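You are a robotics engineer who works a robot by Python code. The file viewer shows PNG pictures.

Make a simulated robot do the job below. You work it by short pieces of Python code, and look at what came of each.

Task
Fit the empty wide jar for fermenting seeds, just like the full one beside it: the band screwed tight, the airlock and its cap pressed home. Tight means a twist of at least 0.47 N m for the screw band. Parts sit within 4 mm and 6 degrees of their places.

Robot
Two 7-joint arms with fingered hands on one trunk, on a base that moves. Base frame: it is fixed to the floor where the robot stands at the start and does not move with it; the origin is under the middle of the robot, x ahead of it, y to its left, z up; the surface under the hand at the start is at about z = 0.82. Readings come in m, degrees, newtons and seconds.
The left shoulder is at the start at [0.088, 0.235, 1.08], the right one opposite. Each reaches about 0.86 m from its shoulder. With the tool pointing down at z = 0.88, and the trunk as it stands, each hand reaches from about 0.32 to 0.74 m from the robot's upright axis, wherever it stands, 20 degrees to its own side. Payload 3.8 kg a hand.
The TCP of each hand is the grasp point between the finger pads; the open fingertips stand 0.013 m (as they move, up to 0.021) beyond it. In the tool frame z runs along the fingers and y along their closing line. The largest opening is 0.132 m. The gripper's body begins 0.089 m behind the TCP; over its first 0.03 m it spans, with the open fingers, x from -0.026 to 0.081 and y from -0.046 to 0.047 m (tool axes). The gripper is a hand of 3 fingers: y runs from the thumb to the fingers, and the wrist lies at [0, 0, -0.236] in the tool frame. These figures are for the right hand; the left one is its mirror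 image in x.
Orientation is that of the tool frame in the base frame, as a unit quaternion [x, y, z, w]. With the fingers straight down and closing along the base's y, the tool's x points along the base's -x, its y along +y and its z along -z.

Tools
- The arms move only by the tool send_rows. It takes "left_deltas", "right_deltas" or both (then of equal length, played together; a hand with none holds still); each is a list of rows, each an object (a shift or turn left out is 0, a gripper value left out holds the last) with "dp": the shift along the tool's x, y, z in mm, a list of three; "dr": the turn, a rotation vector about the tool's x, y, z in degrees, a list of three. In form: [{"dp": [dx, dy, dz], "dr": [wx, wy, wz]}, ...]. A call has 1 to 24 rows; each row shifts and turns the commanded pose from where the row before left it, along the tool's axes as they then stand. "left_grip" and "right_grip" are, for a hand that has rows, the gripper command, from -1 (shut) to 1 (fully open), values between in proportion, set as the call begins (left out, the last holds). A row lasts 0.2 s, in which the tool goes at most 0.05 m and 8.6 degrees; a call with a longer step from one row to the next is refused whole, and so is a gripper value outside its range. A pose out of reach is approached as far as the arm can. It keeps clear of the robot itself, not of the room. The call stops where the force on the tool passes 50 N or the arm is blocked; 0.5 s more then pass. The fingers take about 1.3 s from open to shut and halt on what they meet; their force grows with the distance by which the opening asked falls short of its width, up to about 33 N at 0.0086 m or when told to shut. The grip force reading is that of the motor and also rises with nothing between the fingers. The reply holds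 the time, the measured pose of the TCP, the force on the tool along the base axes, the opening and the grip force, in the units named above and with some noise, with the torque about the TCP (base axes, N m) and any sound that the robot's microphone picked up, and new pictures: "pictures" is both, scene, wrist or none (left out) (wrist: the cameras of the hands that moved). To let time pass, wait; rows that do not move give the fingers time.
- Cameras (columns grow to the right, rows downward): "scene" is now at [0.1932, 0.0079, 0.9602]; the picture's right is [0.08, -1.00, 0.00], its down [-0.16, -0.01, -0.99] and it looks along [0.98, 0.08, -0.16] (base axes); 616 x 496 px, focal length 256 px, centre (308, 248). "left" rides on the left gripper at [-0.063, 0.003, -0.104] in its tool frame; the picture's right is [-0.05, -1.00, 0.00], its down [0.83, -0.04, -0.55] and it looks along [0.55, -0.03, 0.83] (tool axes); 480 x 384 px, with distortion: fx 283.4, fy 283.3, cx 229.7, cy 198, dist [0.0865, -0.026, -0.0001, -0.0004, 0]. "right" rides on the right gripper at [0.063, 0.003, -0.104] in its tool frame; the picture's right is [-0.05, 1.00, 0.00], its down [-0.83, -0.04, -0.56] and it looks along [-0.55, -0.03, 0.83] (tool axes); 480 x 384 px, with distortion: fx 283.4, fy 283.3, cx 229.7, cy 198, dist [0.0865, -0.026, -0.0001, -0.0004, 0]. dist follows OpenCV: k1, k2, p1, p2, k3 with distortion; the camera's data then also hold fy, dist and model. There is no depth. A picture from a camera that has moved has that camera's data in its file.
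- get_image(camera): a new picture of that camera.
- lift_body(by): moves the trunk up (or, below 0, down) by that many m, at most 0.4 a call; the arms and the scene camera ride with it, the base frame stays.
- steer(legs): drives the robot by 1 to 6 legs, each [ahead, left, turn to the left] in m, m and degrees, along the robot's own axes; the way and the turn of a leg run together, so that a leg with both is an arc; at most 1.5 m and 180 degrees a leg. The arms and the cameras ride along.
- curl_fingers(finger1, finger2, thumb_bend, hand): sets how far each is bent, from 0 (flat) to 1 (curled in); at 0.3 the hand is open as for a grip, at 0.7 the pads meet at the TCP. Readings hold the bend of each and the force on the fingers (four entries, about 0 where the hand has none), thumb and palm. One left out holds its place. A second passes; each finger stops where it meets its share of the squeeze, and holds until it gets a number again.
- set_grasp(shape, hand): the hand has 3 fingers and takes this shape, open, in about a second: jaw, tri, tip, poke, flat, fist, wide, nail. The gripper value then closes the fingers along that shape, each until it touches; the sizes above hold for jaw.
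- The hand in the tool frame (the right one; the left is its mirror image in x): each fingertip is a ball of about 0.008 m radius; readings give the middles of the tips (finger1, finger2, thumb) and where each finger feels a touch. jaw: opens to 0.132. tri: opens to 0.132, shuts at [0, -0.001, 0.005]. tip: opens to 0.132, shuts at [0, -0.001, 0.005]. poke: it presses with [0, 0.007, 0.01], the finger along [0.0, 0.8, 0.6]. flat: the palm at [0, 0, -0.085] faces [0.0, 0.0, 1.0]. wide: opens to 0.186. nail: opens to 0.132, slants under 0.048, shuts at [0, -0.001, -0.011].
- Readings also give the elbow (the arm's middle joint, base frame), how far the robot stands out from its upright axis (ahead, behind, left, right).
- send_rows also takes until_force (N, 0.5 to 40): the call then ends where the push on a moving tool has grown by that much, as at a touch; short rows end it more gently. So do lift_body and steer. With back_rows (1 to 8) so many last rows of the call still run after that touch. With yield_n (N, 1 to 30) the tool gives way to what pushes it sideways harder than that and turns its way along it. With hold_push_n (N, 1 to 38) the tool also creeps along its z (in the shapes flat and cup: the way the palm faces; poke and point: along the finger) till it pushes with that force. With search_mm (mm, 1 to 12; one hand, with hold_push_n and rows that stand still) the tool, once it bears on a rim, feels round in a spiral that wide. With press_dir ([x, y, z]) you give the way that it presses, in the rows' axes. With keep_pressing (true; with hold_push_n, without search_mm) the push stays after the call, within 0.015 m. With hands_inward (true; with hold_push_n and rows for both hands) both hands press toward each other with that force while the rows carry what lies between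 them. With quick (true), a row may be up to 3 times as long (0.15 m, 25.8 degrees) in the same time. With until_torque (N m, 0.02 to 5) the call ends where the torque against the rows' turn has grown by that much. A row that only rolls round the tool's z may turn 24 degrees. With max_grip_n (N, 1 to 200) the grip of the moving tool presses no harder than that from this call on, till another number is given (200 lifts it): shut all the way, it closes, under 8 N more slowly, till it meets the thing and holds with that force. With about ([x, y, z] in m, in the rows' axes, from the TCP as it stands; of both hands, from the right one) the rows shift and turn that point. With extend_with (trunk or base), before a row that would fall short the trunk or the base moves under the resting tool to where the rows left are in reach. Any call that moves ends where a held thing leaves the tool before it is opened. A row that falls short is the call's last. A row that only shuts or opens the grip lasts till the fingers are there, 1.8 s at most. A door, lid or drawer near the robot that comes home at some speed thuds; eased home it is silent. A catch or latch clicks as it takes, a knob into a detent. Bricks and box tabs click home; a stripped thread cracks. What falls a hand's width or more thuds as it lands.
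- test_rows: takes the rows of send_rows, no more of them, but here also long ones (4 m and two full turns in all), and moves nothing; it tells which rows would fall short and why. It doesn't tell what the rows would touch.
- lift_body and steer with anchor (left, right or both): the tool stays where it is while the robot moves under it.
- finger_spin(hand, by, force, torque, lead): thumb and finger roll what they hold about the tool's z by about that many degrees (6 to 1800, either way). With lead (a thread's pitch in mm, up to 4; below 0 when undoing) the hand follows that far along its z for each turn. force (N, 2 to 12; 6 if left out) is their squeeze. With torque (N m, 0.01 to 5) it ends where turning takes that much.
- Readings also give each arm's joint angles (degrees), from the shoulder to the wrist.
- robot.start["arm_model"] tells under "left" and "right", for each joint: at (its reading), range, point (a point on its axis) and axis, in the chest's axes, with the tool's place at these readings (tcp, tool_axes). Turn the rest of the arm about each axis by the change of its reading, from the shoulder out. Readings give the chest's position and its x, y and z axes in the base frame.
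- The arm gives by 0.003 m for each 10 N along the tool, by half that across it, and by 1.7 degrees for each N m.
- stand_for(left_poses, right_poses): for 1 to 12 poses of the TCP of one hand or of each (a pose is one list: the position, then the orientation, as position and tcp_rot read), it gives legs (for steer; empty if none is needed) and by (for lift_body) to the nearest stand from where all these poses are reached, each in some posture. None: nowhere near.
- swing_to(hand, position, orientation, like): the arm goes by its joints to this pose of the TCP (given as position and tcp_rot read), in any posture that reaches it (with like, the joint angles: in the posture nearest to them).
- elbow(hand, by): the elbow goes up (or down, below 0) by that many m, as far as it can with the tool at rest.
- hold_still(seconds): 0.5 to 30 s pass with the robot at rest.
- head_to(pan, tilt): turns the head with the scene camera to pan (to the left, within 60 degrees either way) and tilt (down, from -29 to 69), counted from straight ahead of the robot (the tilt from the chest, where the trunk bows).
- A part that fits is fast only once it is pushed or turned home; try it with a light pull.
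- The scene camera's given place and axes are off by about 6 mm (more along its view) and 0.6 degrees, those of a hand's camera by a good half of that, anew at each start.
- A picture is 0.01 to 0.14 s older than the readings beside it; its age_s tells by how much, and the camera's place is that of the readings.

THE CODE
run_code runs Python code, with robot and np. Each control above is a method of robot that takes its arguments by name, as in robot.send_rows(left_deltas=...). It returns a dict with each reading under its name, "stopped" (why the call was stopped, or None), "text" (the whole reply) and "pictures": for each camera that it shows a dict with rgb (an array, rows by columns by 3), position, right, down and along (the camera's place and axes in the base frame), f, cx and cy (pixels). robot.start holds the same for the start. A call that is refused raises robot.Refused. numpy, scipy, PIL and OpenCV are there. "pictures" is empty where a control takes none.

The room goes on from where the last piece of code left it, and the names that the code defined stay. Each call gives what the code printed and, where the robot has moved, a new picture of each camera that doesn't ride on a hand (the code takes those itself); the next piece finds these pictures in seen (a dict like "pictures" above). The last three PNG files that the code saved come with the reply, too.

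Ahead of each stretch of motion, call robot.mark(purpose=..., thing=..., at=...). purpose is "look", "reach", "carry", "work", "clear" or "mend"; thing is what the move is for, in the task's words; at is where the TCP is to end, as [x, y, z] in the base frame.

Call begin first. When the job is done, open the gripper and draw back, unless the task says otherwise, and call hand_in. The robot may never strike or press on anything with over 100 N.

Request:
begin()

```text
The code runs in /workdir/runs/start0.
time_s: 0.0
left_position: [0.4226, 0.1196, 0.9868]
left_tcp_rot: [0.0, 1.0, -0.001, -0.001]
left_force: [-0.9, 0.5, 0.0]
left_torque: [0.01, -0.01, -0.02]
left_grip_width: 0.1322
left_grip_force: 0.1
left_shape: jaw
left_bend: [0.3, 0.3, 0.3]
left_finger forces: [0.1, 0.0, 0.0, 0.0, 0.0, 0.0]
left_fingertips: [[-0.0126, 0.0744, 0.0052], [0.0113, 0.0735, 0.0054], [0.0007, -0.075, 0.0044]]
left_joint angles: [110.3, 59.5, -50.0, 115.3, -74.7, 109.0, -5.7]
left_elbow: [0.365, 0.3962, 1.1175]
right_position: [0.3867, -0.2101, 1.1533]
right_tcp_rot: [0.0, 1.0, 0.001, 0.0]
right_force: [0.5, -0.6, 0.5]
right_torque: [-0.06, 0.03, 0.02]
right_grip_width: 0.1318
right_grip_force: 0.2
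right_shape: jaw
right_bend: [0.3, 0.3, 0.3]
right_finger forces: [0.0, 0.0, 0.0, 0.0, 0.1, 0.0]
right_fingertips: [[0.012, 0.0737, 0.005], [-0.0118, 0.0734, 0.0043], [0.0, -0.0754, 0.0044]]
right_joint angles: [12.2, 146.7, 46.0, 95.8, -35.0, 97.5, 134.4]
right_elbow: [0.1685, -0.4029, 1.3225]
trunk travel left (down, up): [-0.375, 0.107]
robot x, y, heading: [0.001, -0.0004, 0.1]
stands out: [0.51, 0.28, 0.465, 0.482]
chest position: [0.0411, 0.0009, 1.074]
chest axes: [[0.8929, 0.0, -0.4503], [0.0, 1.0, 0.0], [0.4503, 0.0, 0.8929]]
head pan, tilt: [4.6, 9.4]
at 0 s; pictures: scene
```

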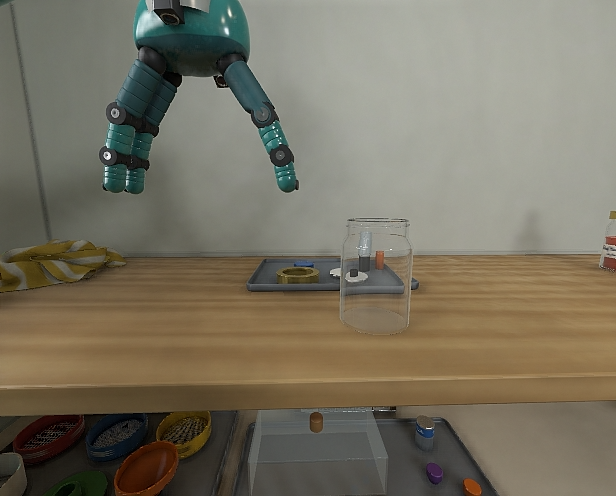

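```python
from PIL import Image
import json
def save(p, name, scale=1, crop=None):
    im = Image.fromarray(p['rgb'])
    if crop: im = im.crop(crop)
    if scale!=1: im = im.resize((int(im.width*scale), int(im.height*scale)), Image.LANCZOS)
    im.save(name)
print(robot.start.keys())
print(robot.start['arm_model'])
P={}
for c in ['scene','left','right']:
    r = robot.get_image(camera=c)
    print(r['text'])
    P[c]=r['pictures'][c]
    print({k:v for k,v in P[c].items() if k!='rgb'})
save(P['scene'],'s.png',4,(220,190,460,350))
save(P['left'],'l.png',2)
save(P['right'],'r.png',2)
```

```text
dict_keys(['stopped', 'text', 'time_s', 'left_position', 'left_tcp_rot', 'left_force', 'left_torque', 'left_grip_width', 'left_grip_force', 'left_shape', 'left_bend', 'left_finger forces', 'left_fingertips', 'left_joint angles', 'left_elbow', 'right_position', 'right_tcp_rot', 'right_force', 'right_torque', 'right_grip_width', 'right_grip_force', 'right_shape', 'right_bend', 'right_finger forces', 'right_fingertips', 'right_joint angles', 'right_elbow', 'trunk travel left (down, up)', 'robot x, y, heading', 'stands out', 'chest position', 'chest axes', 'head pan, tilt', 'pictures', 'arm_model'])
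{'left': {'at': [110.34, 59.45, -49.99, 115.31, -74.74, 108.95, -5.68], 'range': [[-66.0, 170.0], [-23.0, 147.0], [-147.0, 147.0], [2.0, 144.0], [-164.0, 164.0], [-115.0, 115.0], [-172.0, 172.0]], 'point': [[0.02, 0.1739, 0.0], [0.0391, 0.2348, 0.0263], [0.1062, 0.2896, 0.0693], [0.2705, 0.3946, 0.1867], [0.2864, 0.3104, 0.2377], [0.2739, 0.12, 0.3053], [0.2986, 0.1199, 0.2561]], 'axis': [[0.0, -0.9553, -0.2955], [-0.3476, -0.2771, 0.8958], [-0.6939, -0.5665, -0.4445], [0.6717, -0.2867, -0.6831], [0.062, 0.9406, -0.3338], [0.889, 0.0999, 0.4469], [-0.4492, 0.0013, 0.8934]], 'slides': [False, False, False, False, False, False, False], 'tcp': [0.3801, 0.1197, 0.0941], 'tool_axes': [[-0.8934, -0.001, -0.4492], [-0.0003, 1.0, -0.0016], [0.4492, -0.0013, -0.8934]]}, 'right': {'at': [12.2, 146.68, 45.96, 95.85, -35.01, 97.55, 134.41], 'range': [[-66.0, 170.0], [-23.0, 147.0], [-147.0, 147.0], [2.0, 144.0], [-164.0, 164.0], [-115.0, 115.0], [-172.0, 172.0]], 'point': [[0.02, -0.1739, 0.0], [0.0243, -0.2428, 0.0004], [0.0113, -0.2963, 0.0799], [-0.0024, -0.4023, 0.2809], [0.0499, -0.3507, 0.3482], [0.1659, -0.2103, 0.4366], [0.1907, -0.2103, 0.3876]], 'axis': [[0.0, -0.9553, 0.2955], [-0.9774, -0.0625, -0.2019], [-0.1344, -0.5536, 0.8218], [-0.816, 0.5324, 0.2252], [0.573, 0.6934, 0.4368], [-0.6245, 0.7146, -0.3152], [0.4508, 0.0003, -0.8926]], 'slides': [False, False, False, False, False, False, False], 'tcp': [0.2724, -0.2103, 0.2257], 'tool_axes': [[-0.8926, 0.0004, -0.4508], [0.0002, 1.0, 0.0005], [0.4508, 0.0003, -0.8926]]}}
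taken
{'position': array([0.1932, 0.0079, 0.9602]), 'right': array([ 0.0796, -0.9968,  0.    ]), 'down': array([-0.1627, -0.013 , -0.9866]), 'along': array([ 0.9835,  0.0785, -0.1632]), 'f': 256.4, 'cx': 308.0, 'cy': 248.0, 'age_s': 0.044}
taken
{'position': array([0.4863, 0.1217, 1.0903]), 'right': array([ 0.0543, -0.9985,  0.0019]), 'down': array([-0.8304, -0.0441,  0.5553]), 'along': array([-0.5545, -0.0318, -0.8316]), 'f': 283.4, 'cx': 229.7, 'cy': 198.0, 'fy': 283.3, 'dist': array([ 0.0865, -0.026 , -0.0001, -0.0004,  0.    ]), 'model': 'radial', 'age_s': 0.041}
taken
{'position': array([ 0.3239, -0.2063,  1.2585]), 'right': array([5.330e-02, 9.985e-01, 1.000e-04]), 'down': array([ 0.8305, -0.0444,  0.5553]), 'along': array([ 0.5546, -0.0295, -0.8316]), 'f': 283.4, 'cx': 229.7, 'cy': 198.0, 'fy': 283.3, 'dist': array([ 0.0865, -0.026 , -0.0001, -0.0004,  0.    ]), 'model': 'radial', 'age_s': 0.037}
at 0 s; pictures: s.png, l.png, r.png
```

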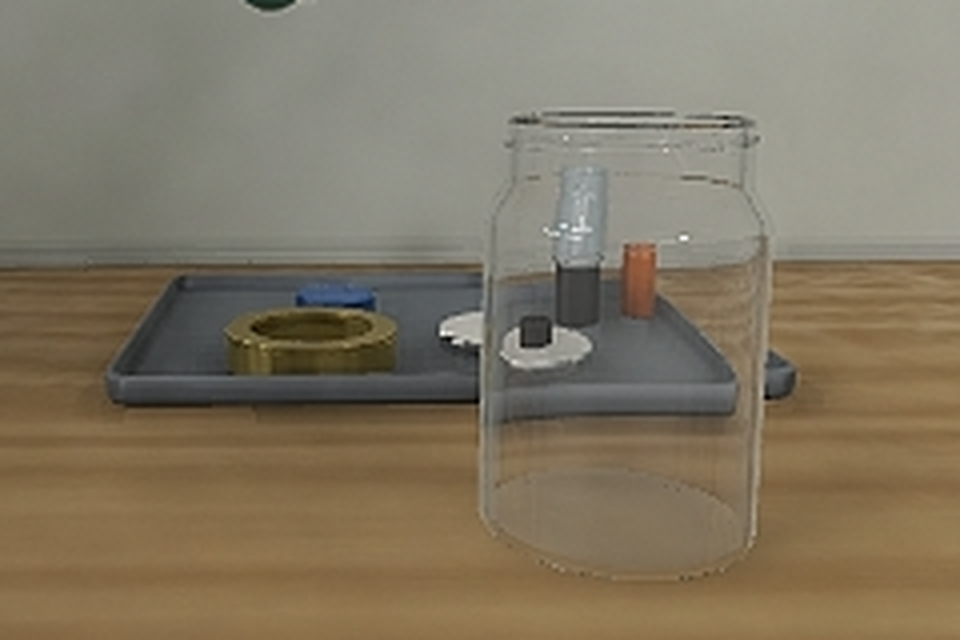

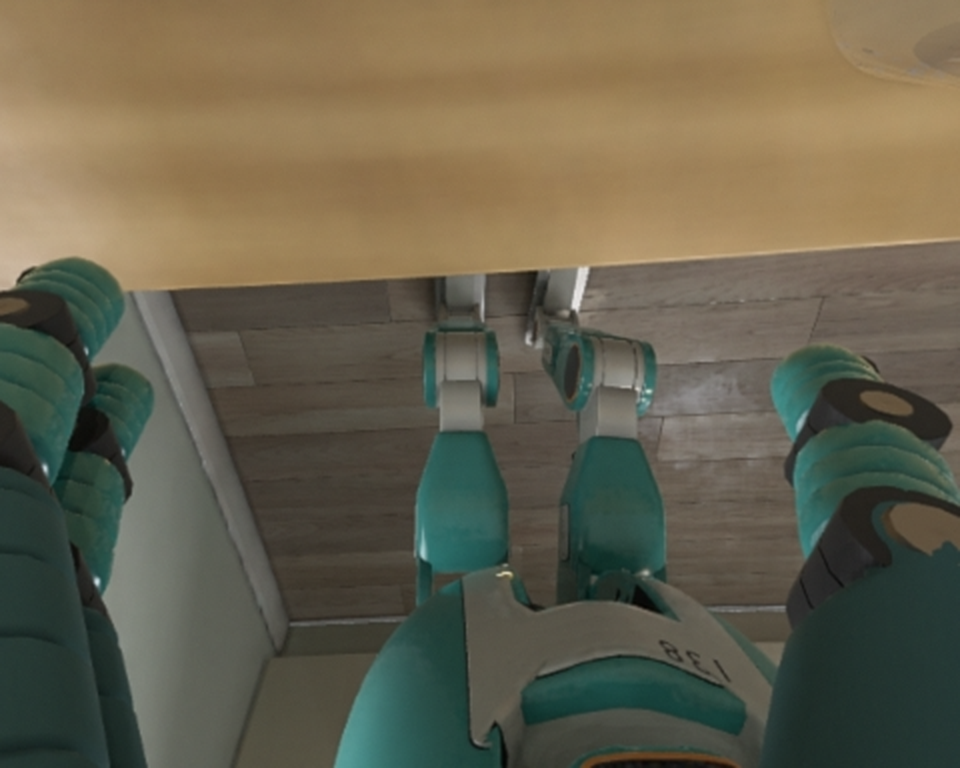

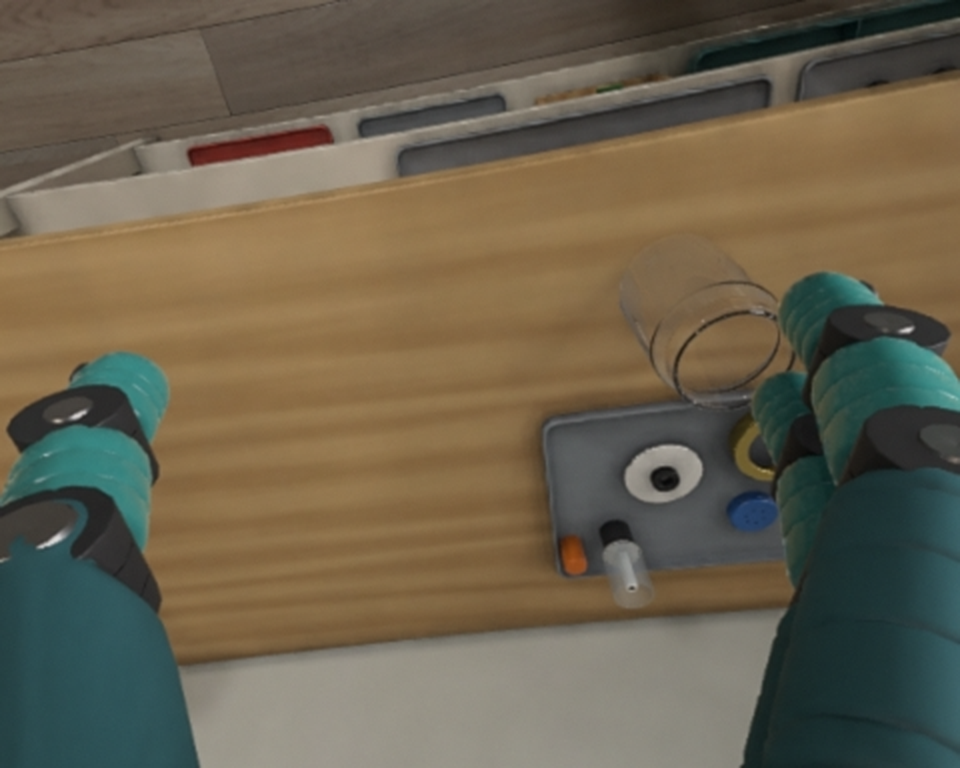

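```python
save(P['scene'],'s.png',2)
save(P['right'],'r.png',6,(260,110,420,320))
```

```text
at 0 s; pictures: s.png, r.png
```

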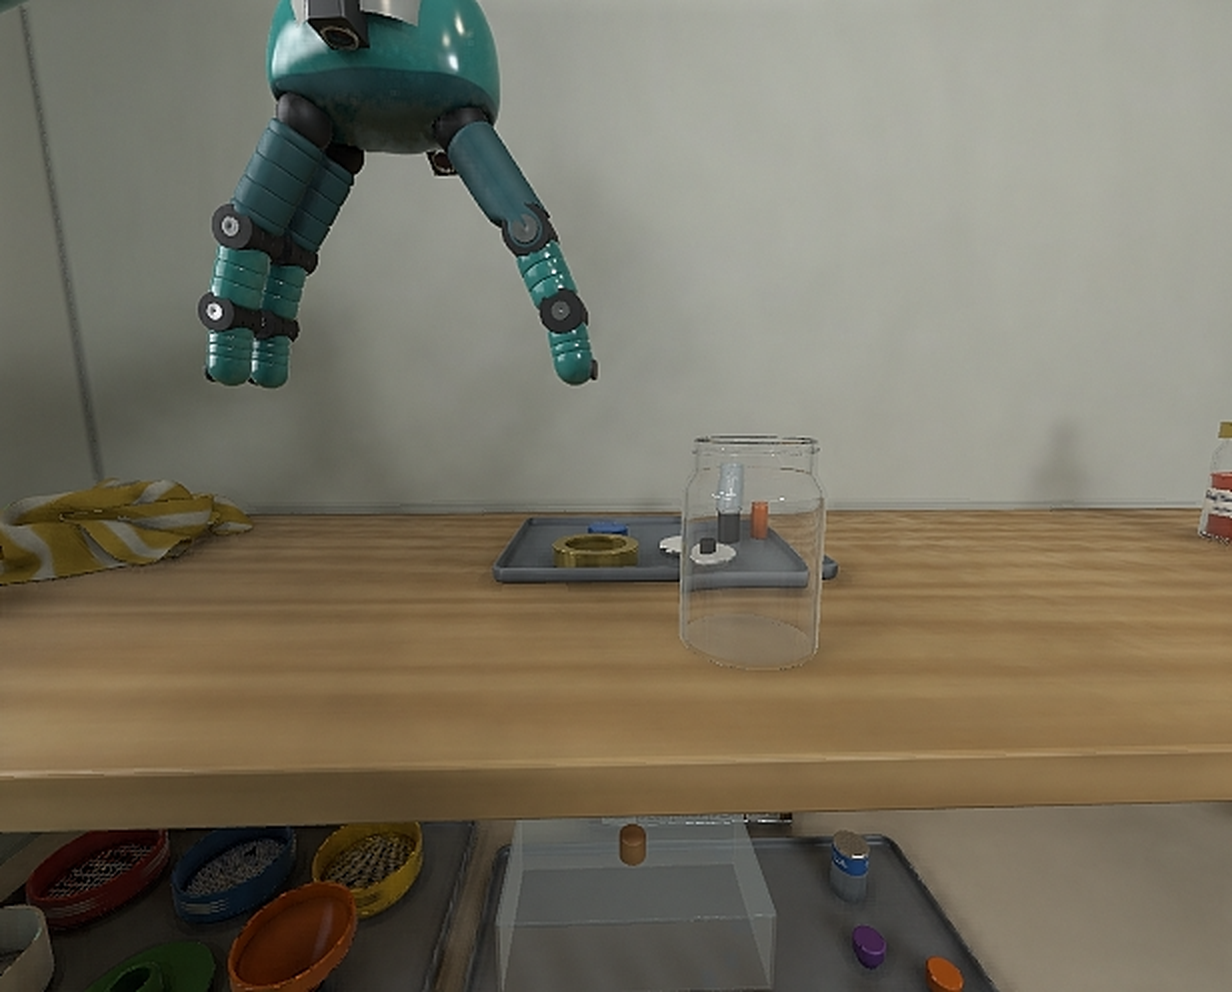

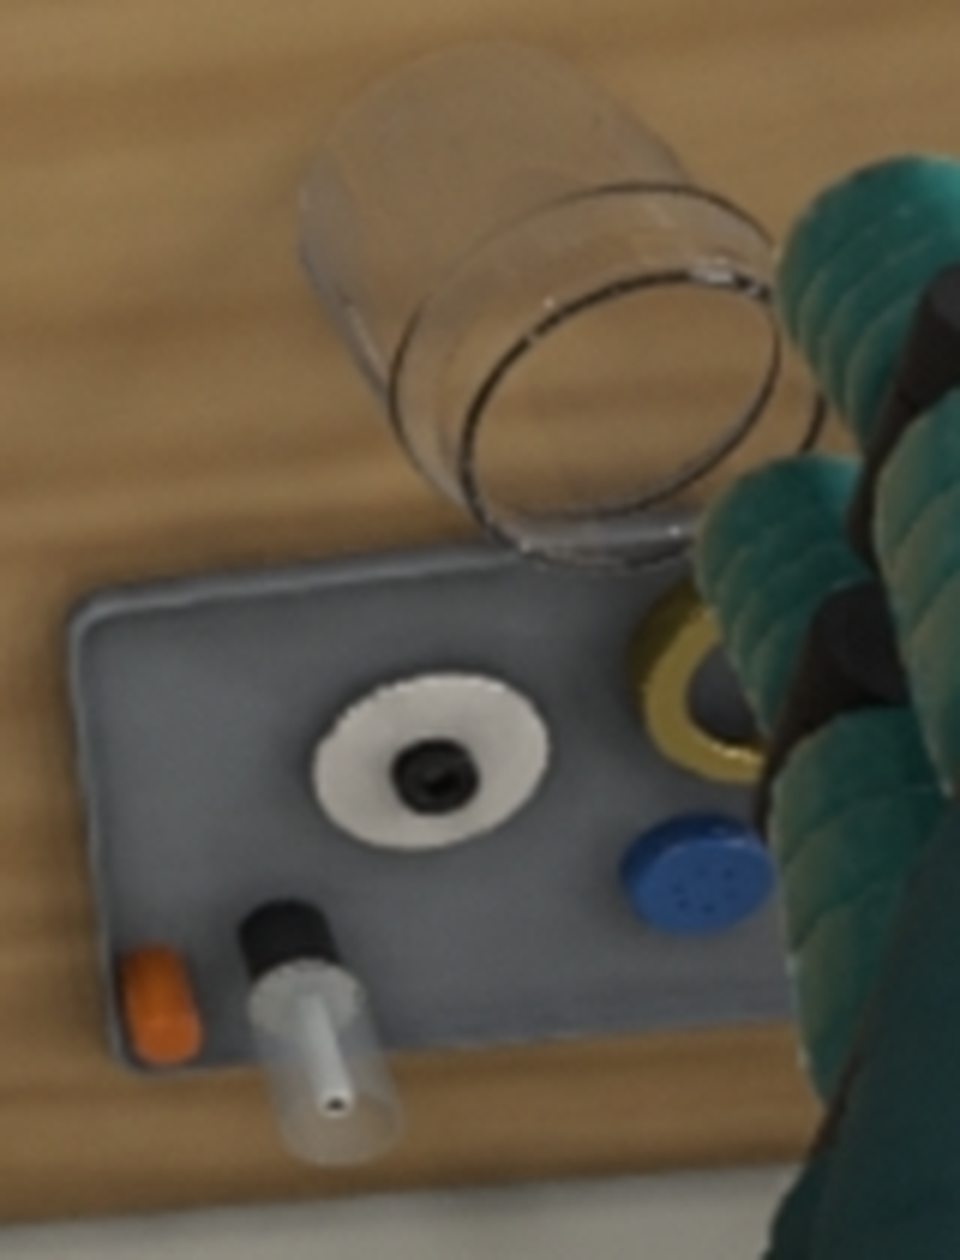

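```python
robot.mark(purpose="look", thing="the full jar", at=[0.3867,-0.2101,1.1533])
r=robot.head_to(pan=-30, tilt=9.4)
print(r['text'])
p=r['pictures']['scene']; P['s2']=p
print({k:v for k,v in p.items() if k!='rgb'})
save(p,'s.png',2)
```

```text
time_s: 1.4
left_position: [0.4226, 0.1196, 0.9868]
left_tcp_rot: [0.0, 1.0, -0.001, -0.001]
left_force: [0.0, -0.1, 0.8]
left_torque: [0.02, 0.03, 0.01]
left_grip_width: 0.1322
left_grip_force: 0.1
left_shape: jaw
left_bend: [0.3, 0.3, 0.3]
left_finger forces: [0.0, 0.1, 0.0, 0.1, 0.0, 0.0]
left_fingertips: [[-0.0126, 0.0744, 0.0052], [0.0113, 0.0735, 0.0054], [0.0007, -0.075, 0.0044]]
left_joint angles: [110.3, 59.5, -50.0, 115.3, -74.7, 109.0, -5.7]
left_elbow: [0.365, 0.3962, 1.1175]
right_position: [0.3867, -0.2101, 1.1533]
right_tcp_rot: [0.0, 1.0, 0.001, 0.0]
right_force: [-0.5, 0.7, 0.1]
right_torque: [0.02, 0.02, -0.01]
right_grip_width: 0.1318
right_grip_force: 0.1
right_shape: jaw
right_bend: [0.3, 0.3, 0.3]
right_finger forces: [0.0, 0.0, 0.0, 0.0, 0.0, 0.1]
right_fingertips: [[0.012, 0.0737, 0.005], [-0.0118, 0.0734, 0.0043], [0.0, -0.0754, 0.0044]]
right_joint angles: [12.2, 146.7, 46.0, 95.8, -35.0, 97.6, 134.4]
right_elbow: [0.1685, -0.4029, 1.3225]
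trunk travel left (down, up): [-0.375, 0.107]
robot x, y, heading: [0.001, -0.0004, 0.1]
stands out: [0.51, 0.28, 0.465, 0.482]
chest position: [0.0411, 0.0009, 1.074]
chest axes: [[0.8929, 0.0, -0.4503], [0.0, 1.0, 0.0], [0.4503, 0.0, 0.8929]]
head pan, tilt: [-30.0, 9.4]
{'position': array([ 0.1802, -0.0493,  0.9602]), 'right': array([-0.5007, -0.8656,  0.    ]), 'down': array([-0.1413,  0.0817, -0.9866]), 'along': array([ 0.854 , -0.4939, -0.1632]), 'f': 256.4, 'cx': 308.0, 'cy': 248.0, 'age_s': 0.045}
at 1 s; pictures: scene, s.png
```

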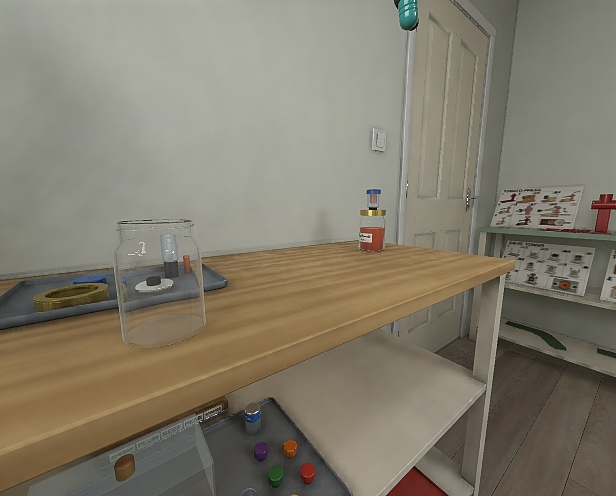

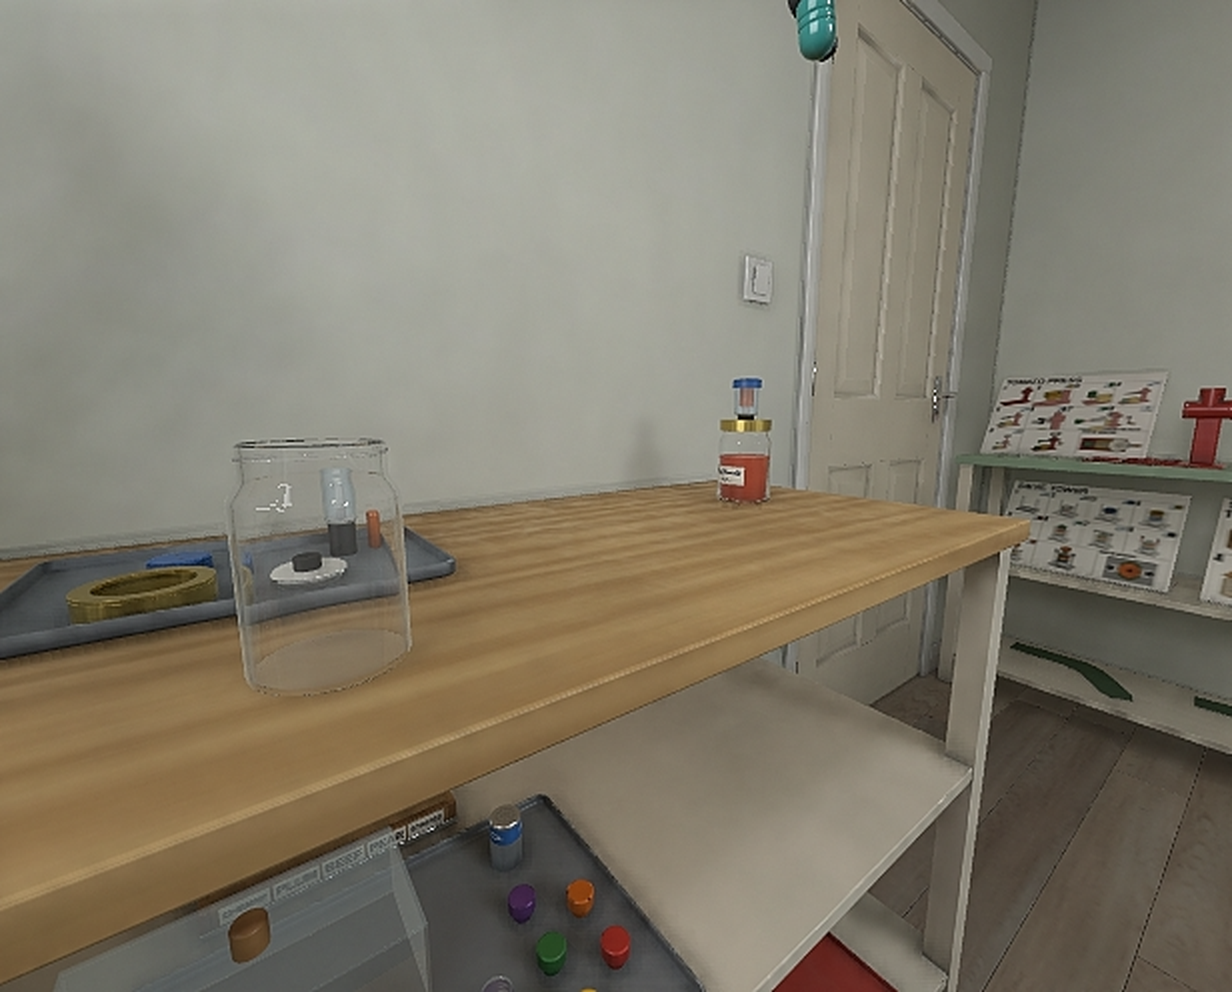

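```python
def avg(cam,n=8):
    ps=[robot.get_image(camera=cam)['pictures'][cam] for i in range(n)]
    p=dict(ps[-1]); p['rgb']=np.clip(np.mean([q['rgb'].astype(float) for q in ps],0)+0.5,0,255).astype(np.uint8)
    return p
P['s2']=avg('scene')
P['r0']=avg('right')
save(P['s2'],'s.png',12,(345,180,400,260))
save(P['s2'],'s2.png',5,(10,205,240,355))
```

```text
at 1 s; pictures: s.png, s2.png
```

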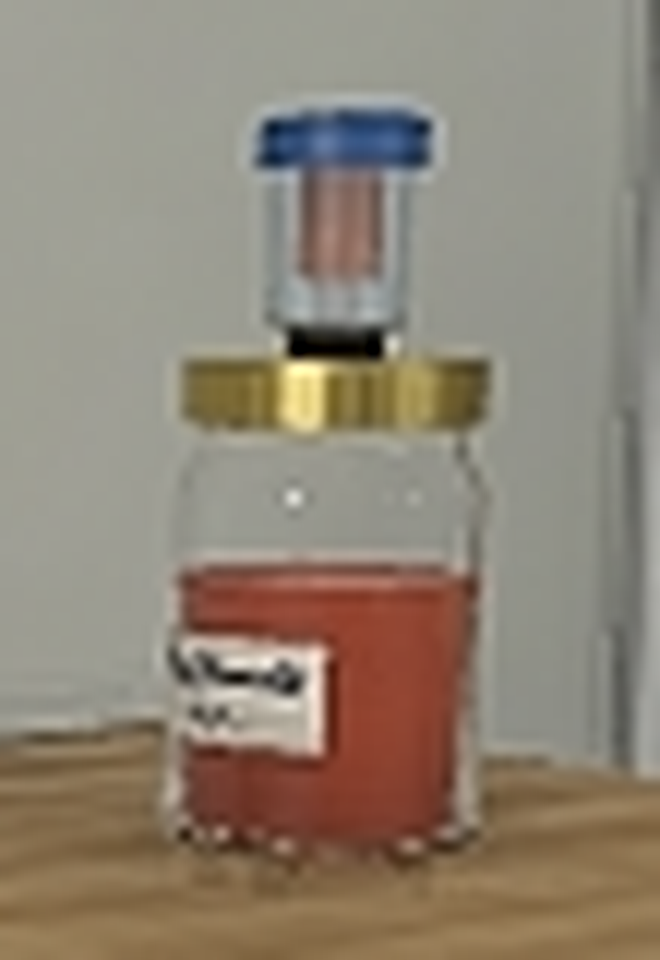

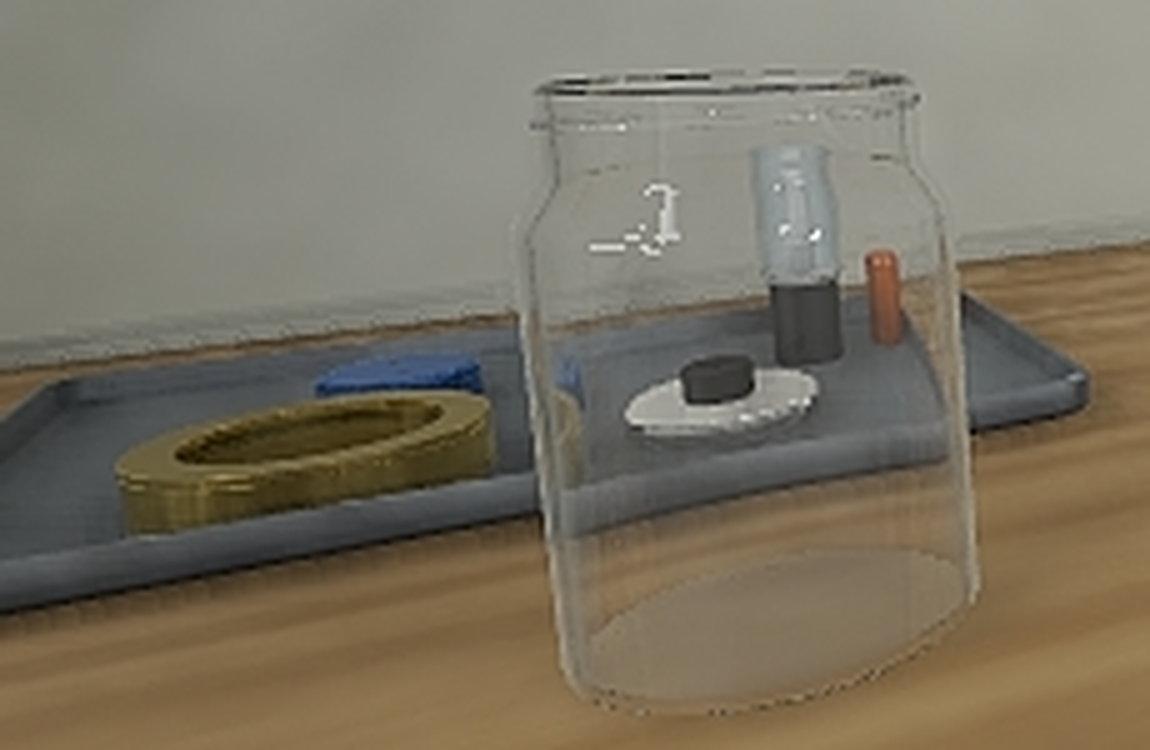

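```python
import cv2
from scipy.spatial.transform import Rotation as Rot
from scipy.optimize import least_squares
np.set_printoptions(precision=4, suppress=True)
def ray(p,u,v):
    if 'dist' in p:
        K=np.array([[p['f'],0,p['cx']],[0,p['fy'],p['cy']],[0,0,1]])
        x,y=cv2.undistortPoints(np.array([[[u,v]]],float),K,np.array(p['dist'],float))[0,0]
    else:
        x=(u-p['cx'])/p['f']; y=(v-p['cy'])/p['f']
    d=x*np.array(p['right'])+y*np.array(p['down'])+np.array(p['along'])
    return np.array(p['position']), d/np.linalg.norm(d)
def onz(p,u,v,z):
    o,d=ray(p,u,v); return o+d*(z-o[2])/d[2]
def proj(p,X):
    X=np.atleast_2d(X)-np.array(p['position'])
    x=X@p['right']/(X@p['along']); y=X@p['down']/(X@p['along'])
    if 'dist' in p:
        k1,k2,p1,p2,k3=p['dist']; r2=x*x+y*y; s=1+k1*r2+k2*r2**2+k3*r2**3
        xd=x*s+2*p1*x*y+p2*(r2+2*x*x); yd=y*s+p1*(r2+2*y*y)+2*p2*x*y
        return np.c_[xd*p['f']+p['cx'], yd*p['fy']+p['cy']]
    return np.c_[x*p['f']+p['cx'], y*p['f']+p['cy']]
def tri(*obs):
    A=np.zeros((3,3)); b=np.zeros(3); R=[]
    for p,u,v in obs:
        o,d=ray(p,u,v); M=np.eye(3)-np.outer(d,d); A+=M; b+=M@o; R.append((o,M))
    X=np.linalg.solve(A,b); return X,[round(float(np.linalg.norm(M@(X-o))),4) for o,M in R]
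S=P['scene'];R0=P['right'];S2=P['s2']
# jar bottom centre
print('jar bottom', onz(S,220+620/4,190+523/4,0.82), onz(R0,260+490/6,110+200/6,0.82))
print('jar top', tri((S,220+632/4,190+121/4),(R0,260+622/6,110+395/6),(S2,10+725/5,205+85/5)))
print('band', onz(S,220+311/4,190+325/4,0.84), onz(S2,10+305/5,205+435/5,0.84))
print('band', tri((S,220+311/4,190+325/4),(S2,10+305/5,205+435/5)))
print('blue', tri((S,220+336/4,190+291/4),(R0,260+703/6,110+885/6),(S2,10+400/5,205+368/5)))
for z in (0.825,0.83,0.84): print('disc',z,onz(R0,260+431/6,110+761/6,z), onz(R0,260+313/6,110+775/6,z), onz(R0,260+550/6,110+748/6,z))
print('airlock base',onz(R0,260+283/6,110+935/6,0.825), 'orange', onz(R0,260+155/6,110+970/6,0.825))
print('model', onz(S2,345+325/12,180+835/12,0.82))
for u,v in [(0,388),(300,381),(615,375)]: print('edge',onz(S,u,v,0.82))
for u,v in [(0,121),(240,81),(479,41)]: print('edge R',onz(R0,u,v,0.82))
for u,v in [(95,331),(370,305)]: print('back edge R',onz(R0,u,v,0.82))
L0=P['left']
for u,v in [(70,145),(240,134),(479,120)]: print('edge L',onz(L0,u,v,0.82))
```

```text
jar bottom [ 0.4963 -0.0508  0.82  ] [ 0.5193 -0.0343  0.82  ]
jar top (array([ 0.5092, -0.0483,  0.9428]), [0.0031, 0.0007, 0.0031])
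band [0.6525 0.0636 0.84  ] [0.6475 0.0665 0.84  ]
band (array([0.6212, 0.0599, 0.8475]), [0.0007, 0.0007])
blue (array([0.7685, 0.0674, 0.8312]), [0.0045, 0.0048, 0.0019])
disc 0.825 [ 0.7172 -0.0228  0.825 ] [ 0.7217 -0.0608  0.825 ] [0.7131 0.0148 0.825 ]
disc 0.83 [ 0.7126 -0.0249  0.83  ] [ 0.7171 -0.0625  0.83  ] [0.7086 0.0123 0.83  ]
disc 0.84 [ 0.7036 -0.0291  0.84  ] [ 0.7079 -0.0658  0.84  ] [0.6996 0.0072 0.84  ]
airlock base [ 0.7982 -0.0638  0.825 ] orange [ 0.8146 -0.1086  0.825 ]
model [ 0.7831 -0.6371  0.82  ]
edge [0.3528 0.2613 0.82  ]
edge [0.3794 0.0293 0.82  ]
edge [ 0.4079 -0.2333  0.82  ]
edge R [ 0.4577 -0.5617  0.82  ]
edge R [ 0.4144 -0.1962  0.82  ]
edge R [0.3881 0.1156 0.82  ]
back edge R [ 1.0115 -0.5921  0.82  ]
back edge R [0.9427 0.0979 0.82  ]
edge L [0.361  0.2734 0.82  ]
edge L [0.3829 0.1053 0.82  ]
edge L [ 0.4055 -0.1157  0.82  ]
at 1 s; pictures: none, as the robot has not moved
```

```python
AM=robot.start['arm_model']
def Rdown(yaw):  # tool pointing down, rotated by yaw (deg, ccw from above) from the start orientation
    return Rot.from_euler('z',yaw,degrees=True)*Rot.from_quat([0,1,0,0])
def pose(p,R): return list(map(float,p))+list(map(float,R.as_quat()))
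def Rside(head,tilt,hand='left'):
    h=np.radians(head);t=np.radians(tilt)
    z=np.array([np.cos(h)*np.cos(t),np.sin(h)*np.cos(t),-np.sin(t)])
    up=np.array([np.cos(h)*np.sin(t),np.sin(h)*np.sin(t),np.cos(t)])
    x=-up if hand=='left' else up
    y=np.cross(z,x)
    return Rot.from_matrix(np.c_[x,y,z])
print('tray corner',tri((S,419,281.5),(S2,227.5,280),(R0,272,211)))
rp=[pose([0.715,-0.023,0.84],Rdown(0)),pose([0.67,0.065,0.835],Rdown(0)),pose([0.80,-0.064,0.89],Rdown(0)),pose([0.815,-0.109,0.85],Rdown(0)),
    pose([0.507,-0.047,0.94],Rdown(0)),pose([0.507,-0.047,1.08],Rdown(0))]
lp=[pose([0.507,-0.047,0.87],Rside(-70,10))]
for a in [dict(right_poses=rp),dict(right_poses=rp,left_poses=lp),dict(right_poses=rp+[pose([0.77,0.067,0.835],Rdown(0))],left_poses=lp),dict(left_poses=lp)]:
    r=robot.stand_for(**a); print(r['text'])
```

```text
tray corner (array([ 0.6406, -0.1475,  0.8294]), [0.0036, 0.0018, 0.0041])
legs: [[0.075, 0.0, 0.0], [0.0, 0.0, 60.0]]
by: -0.1
legs: [[0.075, 0.075, 0.0], [0.0, 0.0, 30.0]]
by: 0.0
legs: [[0.075, 0.0, 0.0], [0.0, 0.0, 60.0]]
by: -0.1
legs: []
by: 0.0
at 1 s; pictures: scene
```

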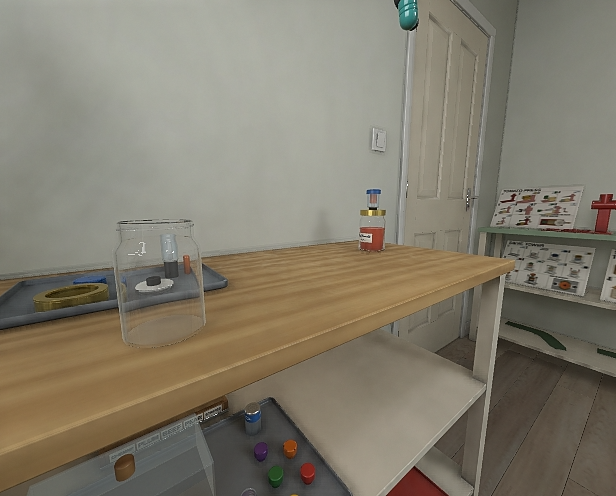

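```python
def fk_chest(hand,q,full=False):
    m=AM[hand]; R=np.eye(3); t=np.zeros(3); pts=[]
    for i in range(7):
        a=np.array(m['axis'][i]); a=a/np.linalg.norm(a); p=np.array(m['point'][i])
        pts.append(R@p+t)
        Ri=Rot.from_rotvec(a*np.radians(q[i]-m['at'][i])).as_matrix()
        t=R@(p-Ri@p)+t; R=R@Ri
    P_=R@np.array(m['tcp'])+t; Rt=R@np.array(m['tool_axes']).T
    return (P_,Rt,np.array(pts)) if full else (P_,Rt)
def chest_of(r): return np.array(r['chest position']), np.array(r['chest axes']).T
def fk(hand,q,ch,full=False):
    o=fk_chest(hand,q,True); c,C=ch
    return (C@o[0]+c, C@o[1], o[2]@C.T+c) if full else (C@o[0]+c, C@o[1])
ch0=chest_of(robot.start)
for h in ('left','right'):
    p,Rm,pts=fk(h,robot.start[h+'_joint angles'],ch0,True); print(p,robot.start[h+'_position'],Rot.from_matrix(Rm).as_quat()); print(pts)
def ik(hand,p,R,ch,q0,w=0.002):
    rg=np.array(AM[hand]['range']); q0=np.clip(q0,rg[:,0]+1.01,rg[:,1]-1.01)
    Rm=R.as_matrix()
    def f(q):
        a,b=fk(hand,q,ch)
        return np.r_[(a-p)*1000, np.degrees(Rot.from_matrix(b@Rm.T).as_rotvec())*3, w*(q-q0)]
    s=least_squares(f,q0,bounds=(rg[:,0]+1,rg[:,1]-1),max_nfev=60)
    return s.x, np.linalg.norm(s.fun[:3]), np.linalg.norm(s.fun[3:6])/3
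def moved(ch,dx,dy,dth):
    Rz=Rot.from_euler('z',dth,degrees=True).as_matrix()
    return Rz@ch[0]+np.array([dx,dy,0]), Rz@ch[1]
T={'disc':[0.715,-0.023,0.84],'band':[0.67,0.065,0.835],'air':[0.80,-0.064,0.89],'airup':[0.80,-0.064,0.95],'float':[0.815,-0.109,0.85],'cap':[0.77,0.067,0.835],'jar':[0.507,-0.047,0.94],'high':[0.507,-0.047,1.09]}
for st in [(0.10,0,0),(0.12,0.02,6),(0.10,0.05,10),(0.13,0.05,6)]:
    ch=moved(ch0,*st); print(st)
    for k,v in T.items():
        q,e,er=ik('right',np.array(v),Rdown(0),ch,np.array(robot.start['right_joint angles']))
        print('  ',k,np.round(q),round(e,1),round(er,1))
```

```text
[0.4228 0.1212 0.9866] [0.4226, 0.1196, 0.9868] [-0.0008  1.     -0.0001 -0.0013]
[[0.059  0.1748 1.065 ]
 [0.0879 0.2357 1.0799]
 [0.1671 0.2906 1.088 ]
 [0.3666 0.3958 1.1188]
 [0.4038 0.3116 1.1571]
 [0.4234 0.1212 1.2231]
 [0.4232 0.1212 1.168 ]]
[ 0.3862 -0.209   1.1532] [0.3867, -0.2101, 1.1533] [0.     1.     0.0007 0.001 ]
[[ 0.059  -0.173   1.065 ]
 [ 0.063  -0.2419  1.0634]
 [ 0.0872 -0.2954  1.1403]
 [ 0.1654 -0.4013  1.326 ]
 [ 0.2424 -0.3497  1.3626]
 [ 0.3857 -0.2093  1.3895]
 [ 0.3859 -0.2092  1.3346]]
(0.1, 0, 0)
   disc [-65. 146.  89. 103. -87.  43. 151.] 101.6 32.4
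   band [-65. 146.  89. 112. -91.  37. 161.] 136.3 37.8
   air [-62. 146.  90.  92. -83.  45. 140.] 109.0 35.7
   airup [-56. 146.  90.  91. -79.  49. 139.] 101.7 36.0
   float [-65. 146.  88.  89. -84.  43. 136.] 105.0 33.5
   cap [-65. 146.  88. 104. -91.  31. 154.] 177.7 43.0
   jar [-45. 146.  90. 120. -70.  68. 168.] 32.3 13.9
   high [-25. 146.  90. 107. -52.  81. 161.] 32.5 14.8
(0.12, 0.02, 6)
   disc [-65. 146.  90.  99. -84.  55. 152.] 56.7 21.6
   band [-65. 146.  90. 109. -88.  47. 163.] 86.4 29.0
   air [-61. 146.  90.  86. -80.  58. 139.] 62.8 24.6
   airup [-55. 146.  90.  84. -76.  63. 138.] 59.2 24.5
   float [-65. 146.  88.  82. -81.  56. 134.] 58.5 22.5
   cap [-65. 146.  88. 100. -87.  40. 154.] 118.6 35.2
   jar [-37. 146.  83. 120. -64.  75. 171.] 8.6 4.0
   high [-23. 146.  90. 107. -50.  93. 167.] 9.7 4.4
(0.1, 0.05, 10)
   disc [-65. 146.  90.  92. -82.  63. 147.] 35.0 14.5
   band [-65. 146.  90. 103. -85.  55. 160.] 58.2 21.9
   air [-62. 146.  90.  78. -78.  65. 134.] 44.2 18.6
   airup [-56. 146.  90.  75. -75.  71. 133.] 42.3 18.5
   float [-65. 146.  87.  73. -78.  62. 128.] 41.5 17.0
   cap [-65. 146.  88.  94. -84.  46. 150.] 87.8 29.4
   jar [-13. 146.  53. 122. -55.  66. 163.] 0.0 0.0
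   high [ -0. 146.  58. 105. -40.  89. 156.] 0.0 0.0
(0.13, 0.05, 6)
   disc [-65. 146.  90.  98. -83.  60. 150.] 42.8 17.2
   band [-65. 146.  90. 109. -87.  51. 162.] 69.0 24.8
   air [-61. 146.  90.  84. -79.  62. 137.] 50.1 20.5
   airup [-55. 146.  90.  82. -75.  68. 136.] 47.5 20.4
   float [-65. 146.  88.  80. -80.  60. 132.] 46.5 18.7
   cap [-65. 146.  88.  99. -86.  44. 153.] 99.0 31.6
   jar [-26. 146.  71. 123. -60.  72. 170.] 0.0 0.0
   high [-13. 146.  78. 107. -45.  93. 163.] 0.0 0.0
at 1 s; pictures: none, as the robot has not moved
```

```python
rng=np.random.default_rng(0)
def margin(hand,q):
    rg=np.array(AM[hand]['range']); return np.min(np.minimum(q-rg[:,0],rg[:,1]-q))
def iks(hand,p,R,ch,n=14):
    rg=np.array(AM[hand]['range']); out=[]
    for i in range(n):
        q0=rng.uniform(rg[:,0]*0.8+rg[:,1]*0.2,rg[:,0]*0.2+rg[:,1]*0.8)
        q,e,er=ik(hand,np.array(p),R,ch,q0)
        if e<1 and er<0.5: out.append(q)
    return out
ch=moved(ch0,0.12,0.02,6)
for k in ['jar','disc','air']:
  for yaw in (0,90,180):
    print(k,yaw)
    for q in iks('right',T[k],Rdown(yaw),ch,8):
        print('   ',np.round(q),round(margin('right',q)),fk('right',q,ch,True)[2][3])
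```

```text
jar 0
    [ 169.   58. -130.  127.  -53.   55.  167.] 1 [ 0.4283 -0.2897  1.3321]
    [ 164.   61. -123.  127.  -57.   59.  171.] 1 [ 0.4413 -0.3042  1.3139]
    [ 164.   61. -123.  127.  -57.   59.  171.] 1 [ 0.4413 -0.3042  1.3139]
    [ 104.   57.  -49.  127.  -78.  107. -170.] 2 [ 0.5295 -0.3307  1.0844]
    [ 109.   60.  -56.  127.  -76.  101. -171.] 1 [ 0.5242 -0.3387  1.1126]
jar 90
    [ 103.   56.  -47.  127.  102. -108.  -79.] 7 [ 0.5305 -0.3286  1.0785]
    [  98.   52.  -42.  126.  100. -114.  -78.] 1 [ 0.5336 -0.318   1.0528]
    [127.  66. -78. 127. -71.  86.  95.] 17 [ 0.5028 -0.3458  1.188 ]
    [  98.   52.  -41.  126.  100. -114.  -78.] 1 [ 0.5338 -0.317   1.0507]
jar 180
    [ 164.   61. -123.  127.  123.  -59.  171.] 1 [ 0.4412 -0.3043  1.3139]
    [ 164.   61. -123.  127.  123.  -59.  171.] 1 [ 0.4412 -0.3043  1.3139]
    [103.  57. -48. 127. -78. 107.  10.] 8 [ 0.5299 -0.33    1.082 ]
    [ 164.   61. -123.  127.  123.  -59.  171.] 1 [ 0.4412 -0.3043  1.3139]
disc 0
    [111.  48. -76.  79.  92. -87. -28.] 28 [ 0.5484 -0.2709  1.0886]
    [104.  45. -64.  79. -95.  95. 152.] 20 [ 0.5478 -0.27    1.0553]
    [  96.   41.  -49.   79. -106.  104.  150.] 11 [ 0.5438 -0.2597  1.0124]
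    [108.  47. -71.  79.  89. -90. -28.] 25 [ 0.5484 -0.2712  1.0751]
disc 90
    [121.  49. -94.  79. -77.  77.  60.] 38 [ 0.5458 -0.2626  1.1347]
    [ 125.   48. -100.   79.  -72.   74.   59.] 41 [ 0.5438 -0.2567  1.1506]
    [ 100.   43.  -56.   79. -101.  100.   61.] 15 [ 0.5461 -0.2657  1.0315]
disc 180
    [120.  49. -93.  79. -77.  78. -29.] 37 [ 0.546  -0.2633  1.1326]
    [108.  47. -71.  79.  89. -91. 152.] 20 [ 0.5484 -0.2714  1.0739]
    [  90.   33.  -34.   78.   60. -114.  145.] 1 [ 0.5351 -0.2365  0.9688]
    [116.  49. -85.  79.  98. -82. 151.] 21 [ 0.5476 -0.2684  1.1114]
    [  97.   41.  -51.   79.   75. -103.  150.] 12 [ 0.5443 -0.2612  1.0161]
    [  96.   40.  -49.   79. -107.  104.  -30.] 11 [ 0.5436 -0.2594  1.0111]
    [112.  48. -79.  79. -86.  86. -28.] 29 [ 0.5482 -0.2706  1.0955]
air 0
    [116.  42. -75.  50. -87.  93. 130.] 22 [ 0.5533 -0.2319  1.1081]
    [ 128.   42. -106.   50.  -61.   81.  126.] 34 [ 0.5464 -0.2191  1.1585]
    [114.  41. -69.  50.  89. -96. -50.] 19 [ 0.554  -0.2315  1.098 ]
    [ 102.   31.  -31.   50.   54. -111.  -55.] 4 [ 0.5526 -0.2052  1.0356]
    [ 101.   28.  -23.   49.   45. -114.  -58.] 1 [ 0.5507 -0.1939  1.0244]
    [ 110.   39.  -58.   50.   79. -100.  -51.] 15 [ 0.5547 -0.2279  1.0778]
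    [119.  42. -82.  50. -81.  90. 130.] 25 [ 0.5522 -0.2312  1.1203]
air 90
    [ 114.   -4.   70.   50.  -61. -108.  171.] 1 [ 0.5122 -0.0446  1.0471]
    [123.  -6.  93.  50. -81. -99. 168.] 4 [ 0.5058 -0.03    1.0842]
    [118.  42. -80.  50. -83.  91.  40.] 24 [ 0.5526 -0.2317  1.1163]
    [ 114.   -4.   70.   50.  -61. -108.  171.] 1 [ 0.5122 -0.0446  1.0471]
    [114.  -4.  69.  50. 120. 109.  -9.] 6 [ 0.5126 -0.0458  1.0452]
    [114.  41. -70.  50. -91.  95.  40.] 20 [ 0.5539 -0.2318  1.099 ]
air 180
    [ 101.   28.  -23.   50.   45. -114.  122.] 1 [ 0.5507 -0.1942  1.0244]
    [116.  42. -76.  50. -86.  93. -50.] 22 [ 0.5531 -0.2322  1.1098]
    [ 110.   -2.   58.   50.  -49. -113.   84.] 2 [ 0.517  -0.0586  1.0296]
    [125.  42. -98.  50. -68.  84. -52.] 31 [ 0.5487 -0.2252  1.1458]
    [122.  43. -90.  50. -75.  87. -51.] 28 [ 0.5506 -0.2292  1.1328]
    [ 101.   28.  -23.   50.   45. -114.  122.] 1 [ 0.5507 -0.1942  1.0244]
    [ 101.   28.  -23.   50.   45. -114.  122.] 1 [ 0.5507 -0.1942  1.0244]
    [ 123.   -6.   93.   50.  100.   99. -102.] 16 [ 0.5059 -0.0301  1.0833]
at 1 s; pictures: none, as the robot has not moved
```

```python
ch=moved(ch0,0.11,0.05,10)
for nm,q0 in [('plain',[120,50,-90,80,-80,80,120]),('flip',[120,50,-90,80,100,-80,-30])]:
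    print(nm)
    for k,v in T.items():
        q,e,er=ik('right',np.array(v),Rdown(35),ch,np.array(q0,float))
        print('  ',k,np.round(q),round(e,1),round(er,1),round(margin('right',q)))
qL=np.array(robot.start['left_joint angles'])
for head in (-90,-70,-55,-40):
  for tilt in (5,15):
    q,e,er=ik('left',np.array([0.507,-0.047,0.875]),Rside(head,tilt),ch,qL)
    pts=fk('left',q,ch,True)[2]
    print(head,tilt,np.round(q),round(e,1),round(er,1),round(margin('left',q)),'elbow',pts[3],'wrist',pts[5])
```

```text
plain
   disc [117.  59. -90.  85. -79.  79. 115.] 0.0 0.0 36
   band [119.  49. -90.  87. -80.  78. 128.] 0.0 0.0 37
   air [119.  53. -88.  57. -76.  87.  94.] 0.0 0.0 28
   airup [124.  53. -87.  53. -75.  94.  92.] 0.0 0.0 21
   float [114.  55. -89.  53. -77.  84.  88.] 0.0 0.0 31
   cap [118.  37. -89.  53. -78.  82. 105.] 0.0 0.0 33
   jar [133.  78. -87. 132. -69.  82. 145.] 0.0 0.0 12
   high [145.  77. -77. 116. -52. 101. 140.] 0.0 0.0 14
flip
   disc [116.  59. -89.  85. 100. -80. -65.] 0.0 0.0 35
   band [118.  49. -89.  87.  99. -79. -52.] 0.0 0.0 36
   air [119.  53. -87.  57. 103. -88. -86.] 0.0 0.0 27
   airup [124.  53. -86.  53. 104. -94. -88.] 0.0 0.0 21
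   float [114.  55. -87.  53. 102. -84. -92.] 0.0 0.0 31
   cap [117.  37. -88.  53. 101. -83. -74.] 0.0 0.0 32
   jar [128.  78. -81. 132. 110. -85. -34.] 0.0 0.0 12
   high [ 140.   76.  -70.  116.  127. -104.  -38.] 0.0 0.0 11
-90 5 [  61.   30.  -45.  108.  -76.   39. -146.] 0.0 0.0 26 elbow [0.3328 0.423  0.8311] wrist [0.507  0.1885 0.8955]
-90 15 [  67.   32.  -47.  111.  -89.   42. -128.] 0.0 0.0 33 elbow [0.3589 0.4292 0.8577] wrist [0.507  0.1814 0.9361]
-70 5 [  64.   37.  -60.  122. -152.   18.  -69.] 0.0 0.0 12 elbow [0.3354 0.4562 0.8538] wrist [0.4265 0.1743 0.8956]
-70 15 [  73.   40.  -63.  126. -149.   29.  -62.] 0.0 0.0 15 elbow [0.3719 0.4582 0.8939] wrist [0.4289 0.1676 0.9361]
-55 5 [  40.   17.  -46.  128. -163.   38.  -85.] 0.0 0.0 1 elbow [0.224  0.3662 0.7574] wrist [0.3719 0.1459 0.8955]
-55 15 [  47.   17.  -46.  131. -163.   54.  -78.] 0.0 0.0 1 elbow [0.2665 0.3647 0.7718] wrist [0.376  0.1401 0.9361]
-40 5 [   2.  -22.  -39.  128. -163.   45. -136.] 0.0 0.0 1 elbow [0.0504 0.1482 0.7892] wrist [0.3266 0.1044 0.8955]
-40 15 [   8.  -22.  -35.  130. -163.   57. -132.] 6.9 6.8 1 elbow [0.0743 0.1511 0.7819] wrist [0.3423 0.1216 0.9114]
at 1 s; pictures: none, as the robot has not moved
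```

```python
def show(r,hands=('right',)):
    print('t',r['time_s'],'stopped:',r['stopped'])
    for h in hands:
        R=Rot.from_quat(r[h+'_tcp_rot']); z=R.apply([0,0,1]); x=R.apply([1,0,0])
        print(h,'p',r[h+'_position'],'z',np.round(z,3),'yaw',round(np.degrees(np.arctan2(-x[1],-x[0])),1),'F',r[h+'_force'],'T',r[h+'_torque'])
        print('   w',r[h+'_grip_width'],'gf',r[h+'_grip_force'],'ff',r[h+'_finger forces'],'tips',r[h+'_fingertips'],'q',r[h+'_joint angles'])
    known={'stopped','text','time_s','pictures','trunk travel left (down, up)','robot x, y, heading','stands out','chest position','chest axes','head pan, tilt'}
    for k,v in r.items():
        if k in known: continue
        if k.split('_',1)[-1] in ('position','tcp_rot','force','torque','grip_width','grip_force','shape','bend','finger forces','fingertips','joint angles','elbow'): continue
        print('   ',k,':',v)
robot.mark(purpose="reach", thing="lid disc with grommet", at=[0.527,-0.09,1.153])
r=robot.steer(legs=[[0.113,0.04,10]])
last=r
print(r['text'])
P['s3']=avg('scene'); P['r1']=avg('right'); P['l1']=avg('left',4)
save(P['s3'],'s.png',2); save(P['r1'],'r.png',2); save(P['l1'],'l.png',2)
```

```text
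time_s: 2.5
left_position: [0.5084, 0.2459, 0.9844]
left_tcp_rot: [-0.09, 0.996, -0.003, -0.003]
left_force: [-0.4, 0.4, 0.0]
left_torque: [-0.05, 0.02, -0.04]
left_grip_width: 0.1322
left_grip_force: 0.1
left_shape: jaw
left_bend: [0.3, 0.3, 0.3]
left_finger forces: [0.1, 0.0, 0.0, 0.0, 0.0, 0.0]
left_fingertips: [[-0.0126, 0.0744, 0.0052], [0.0113, 0.0735, 0.0054], [0.0007, -0.075, 0.0044]]
left_joint angles: [110.3, 59.5, -49.9, 115.3, -74.7, 108.9, -5.7]
left_elbow: [0.3983, 0.507, 1.1197]
right_position: [0.5316, -0.0853, 1.1514]
right_tcp_rot: [-0.089, 0.996, -0.003, -0.002]
right_force: [0.3, -0.8, -0.2]
right_torque: [-0.04, 0.09, 0.02]
right_grip_width: 0.1318
right_grip_force: 0.0
right_shape: jaw
right_bend: [0.3, 0.3, 0.3]
right_finger forces: [0.1, 0.0, 0.1, 0.1, 0.1, 0.0]
right_fingertips: [[0.012, 0.0737, 0.005], [-0.0118, 0.0734, 0.0043], [0.0, -0.0754, 0.0044]]
right_joint angles: [12.1, 146.8, 46.0, 95.7, -35.0, 97.7, 134.4]
right_elbow: [0.3453, -0.3159, 1.3272]
trunk travel left (down, up): [-0.375, 0.107]
robot x, y, heading: [0.1113, 0.0499, 10.0]
stands out: [0.515, 0.28, 0.468, 0.478]
chest position: [0.1542, 0.0602, 1.0749]
chest axes: [[0.8768, 0.1577, -0.4543], [-0.1781, 0.984, -0.0021], [0.4467, 0.0827, 0.8909]]
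head pan, tilt: [-30.0, 9.4]
at 2 s; pictures: scene, s.png, r.png, l.png
```

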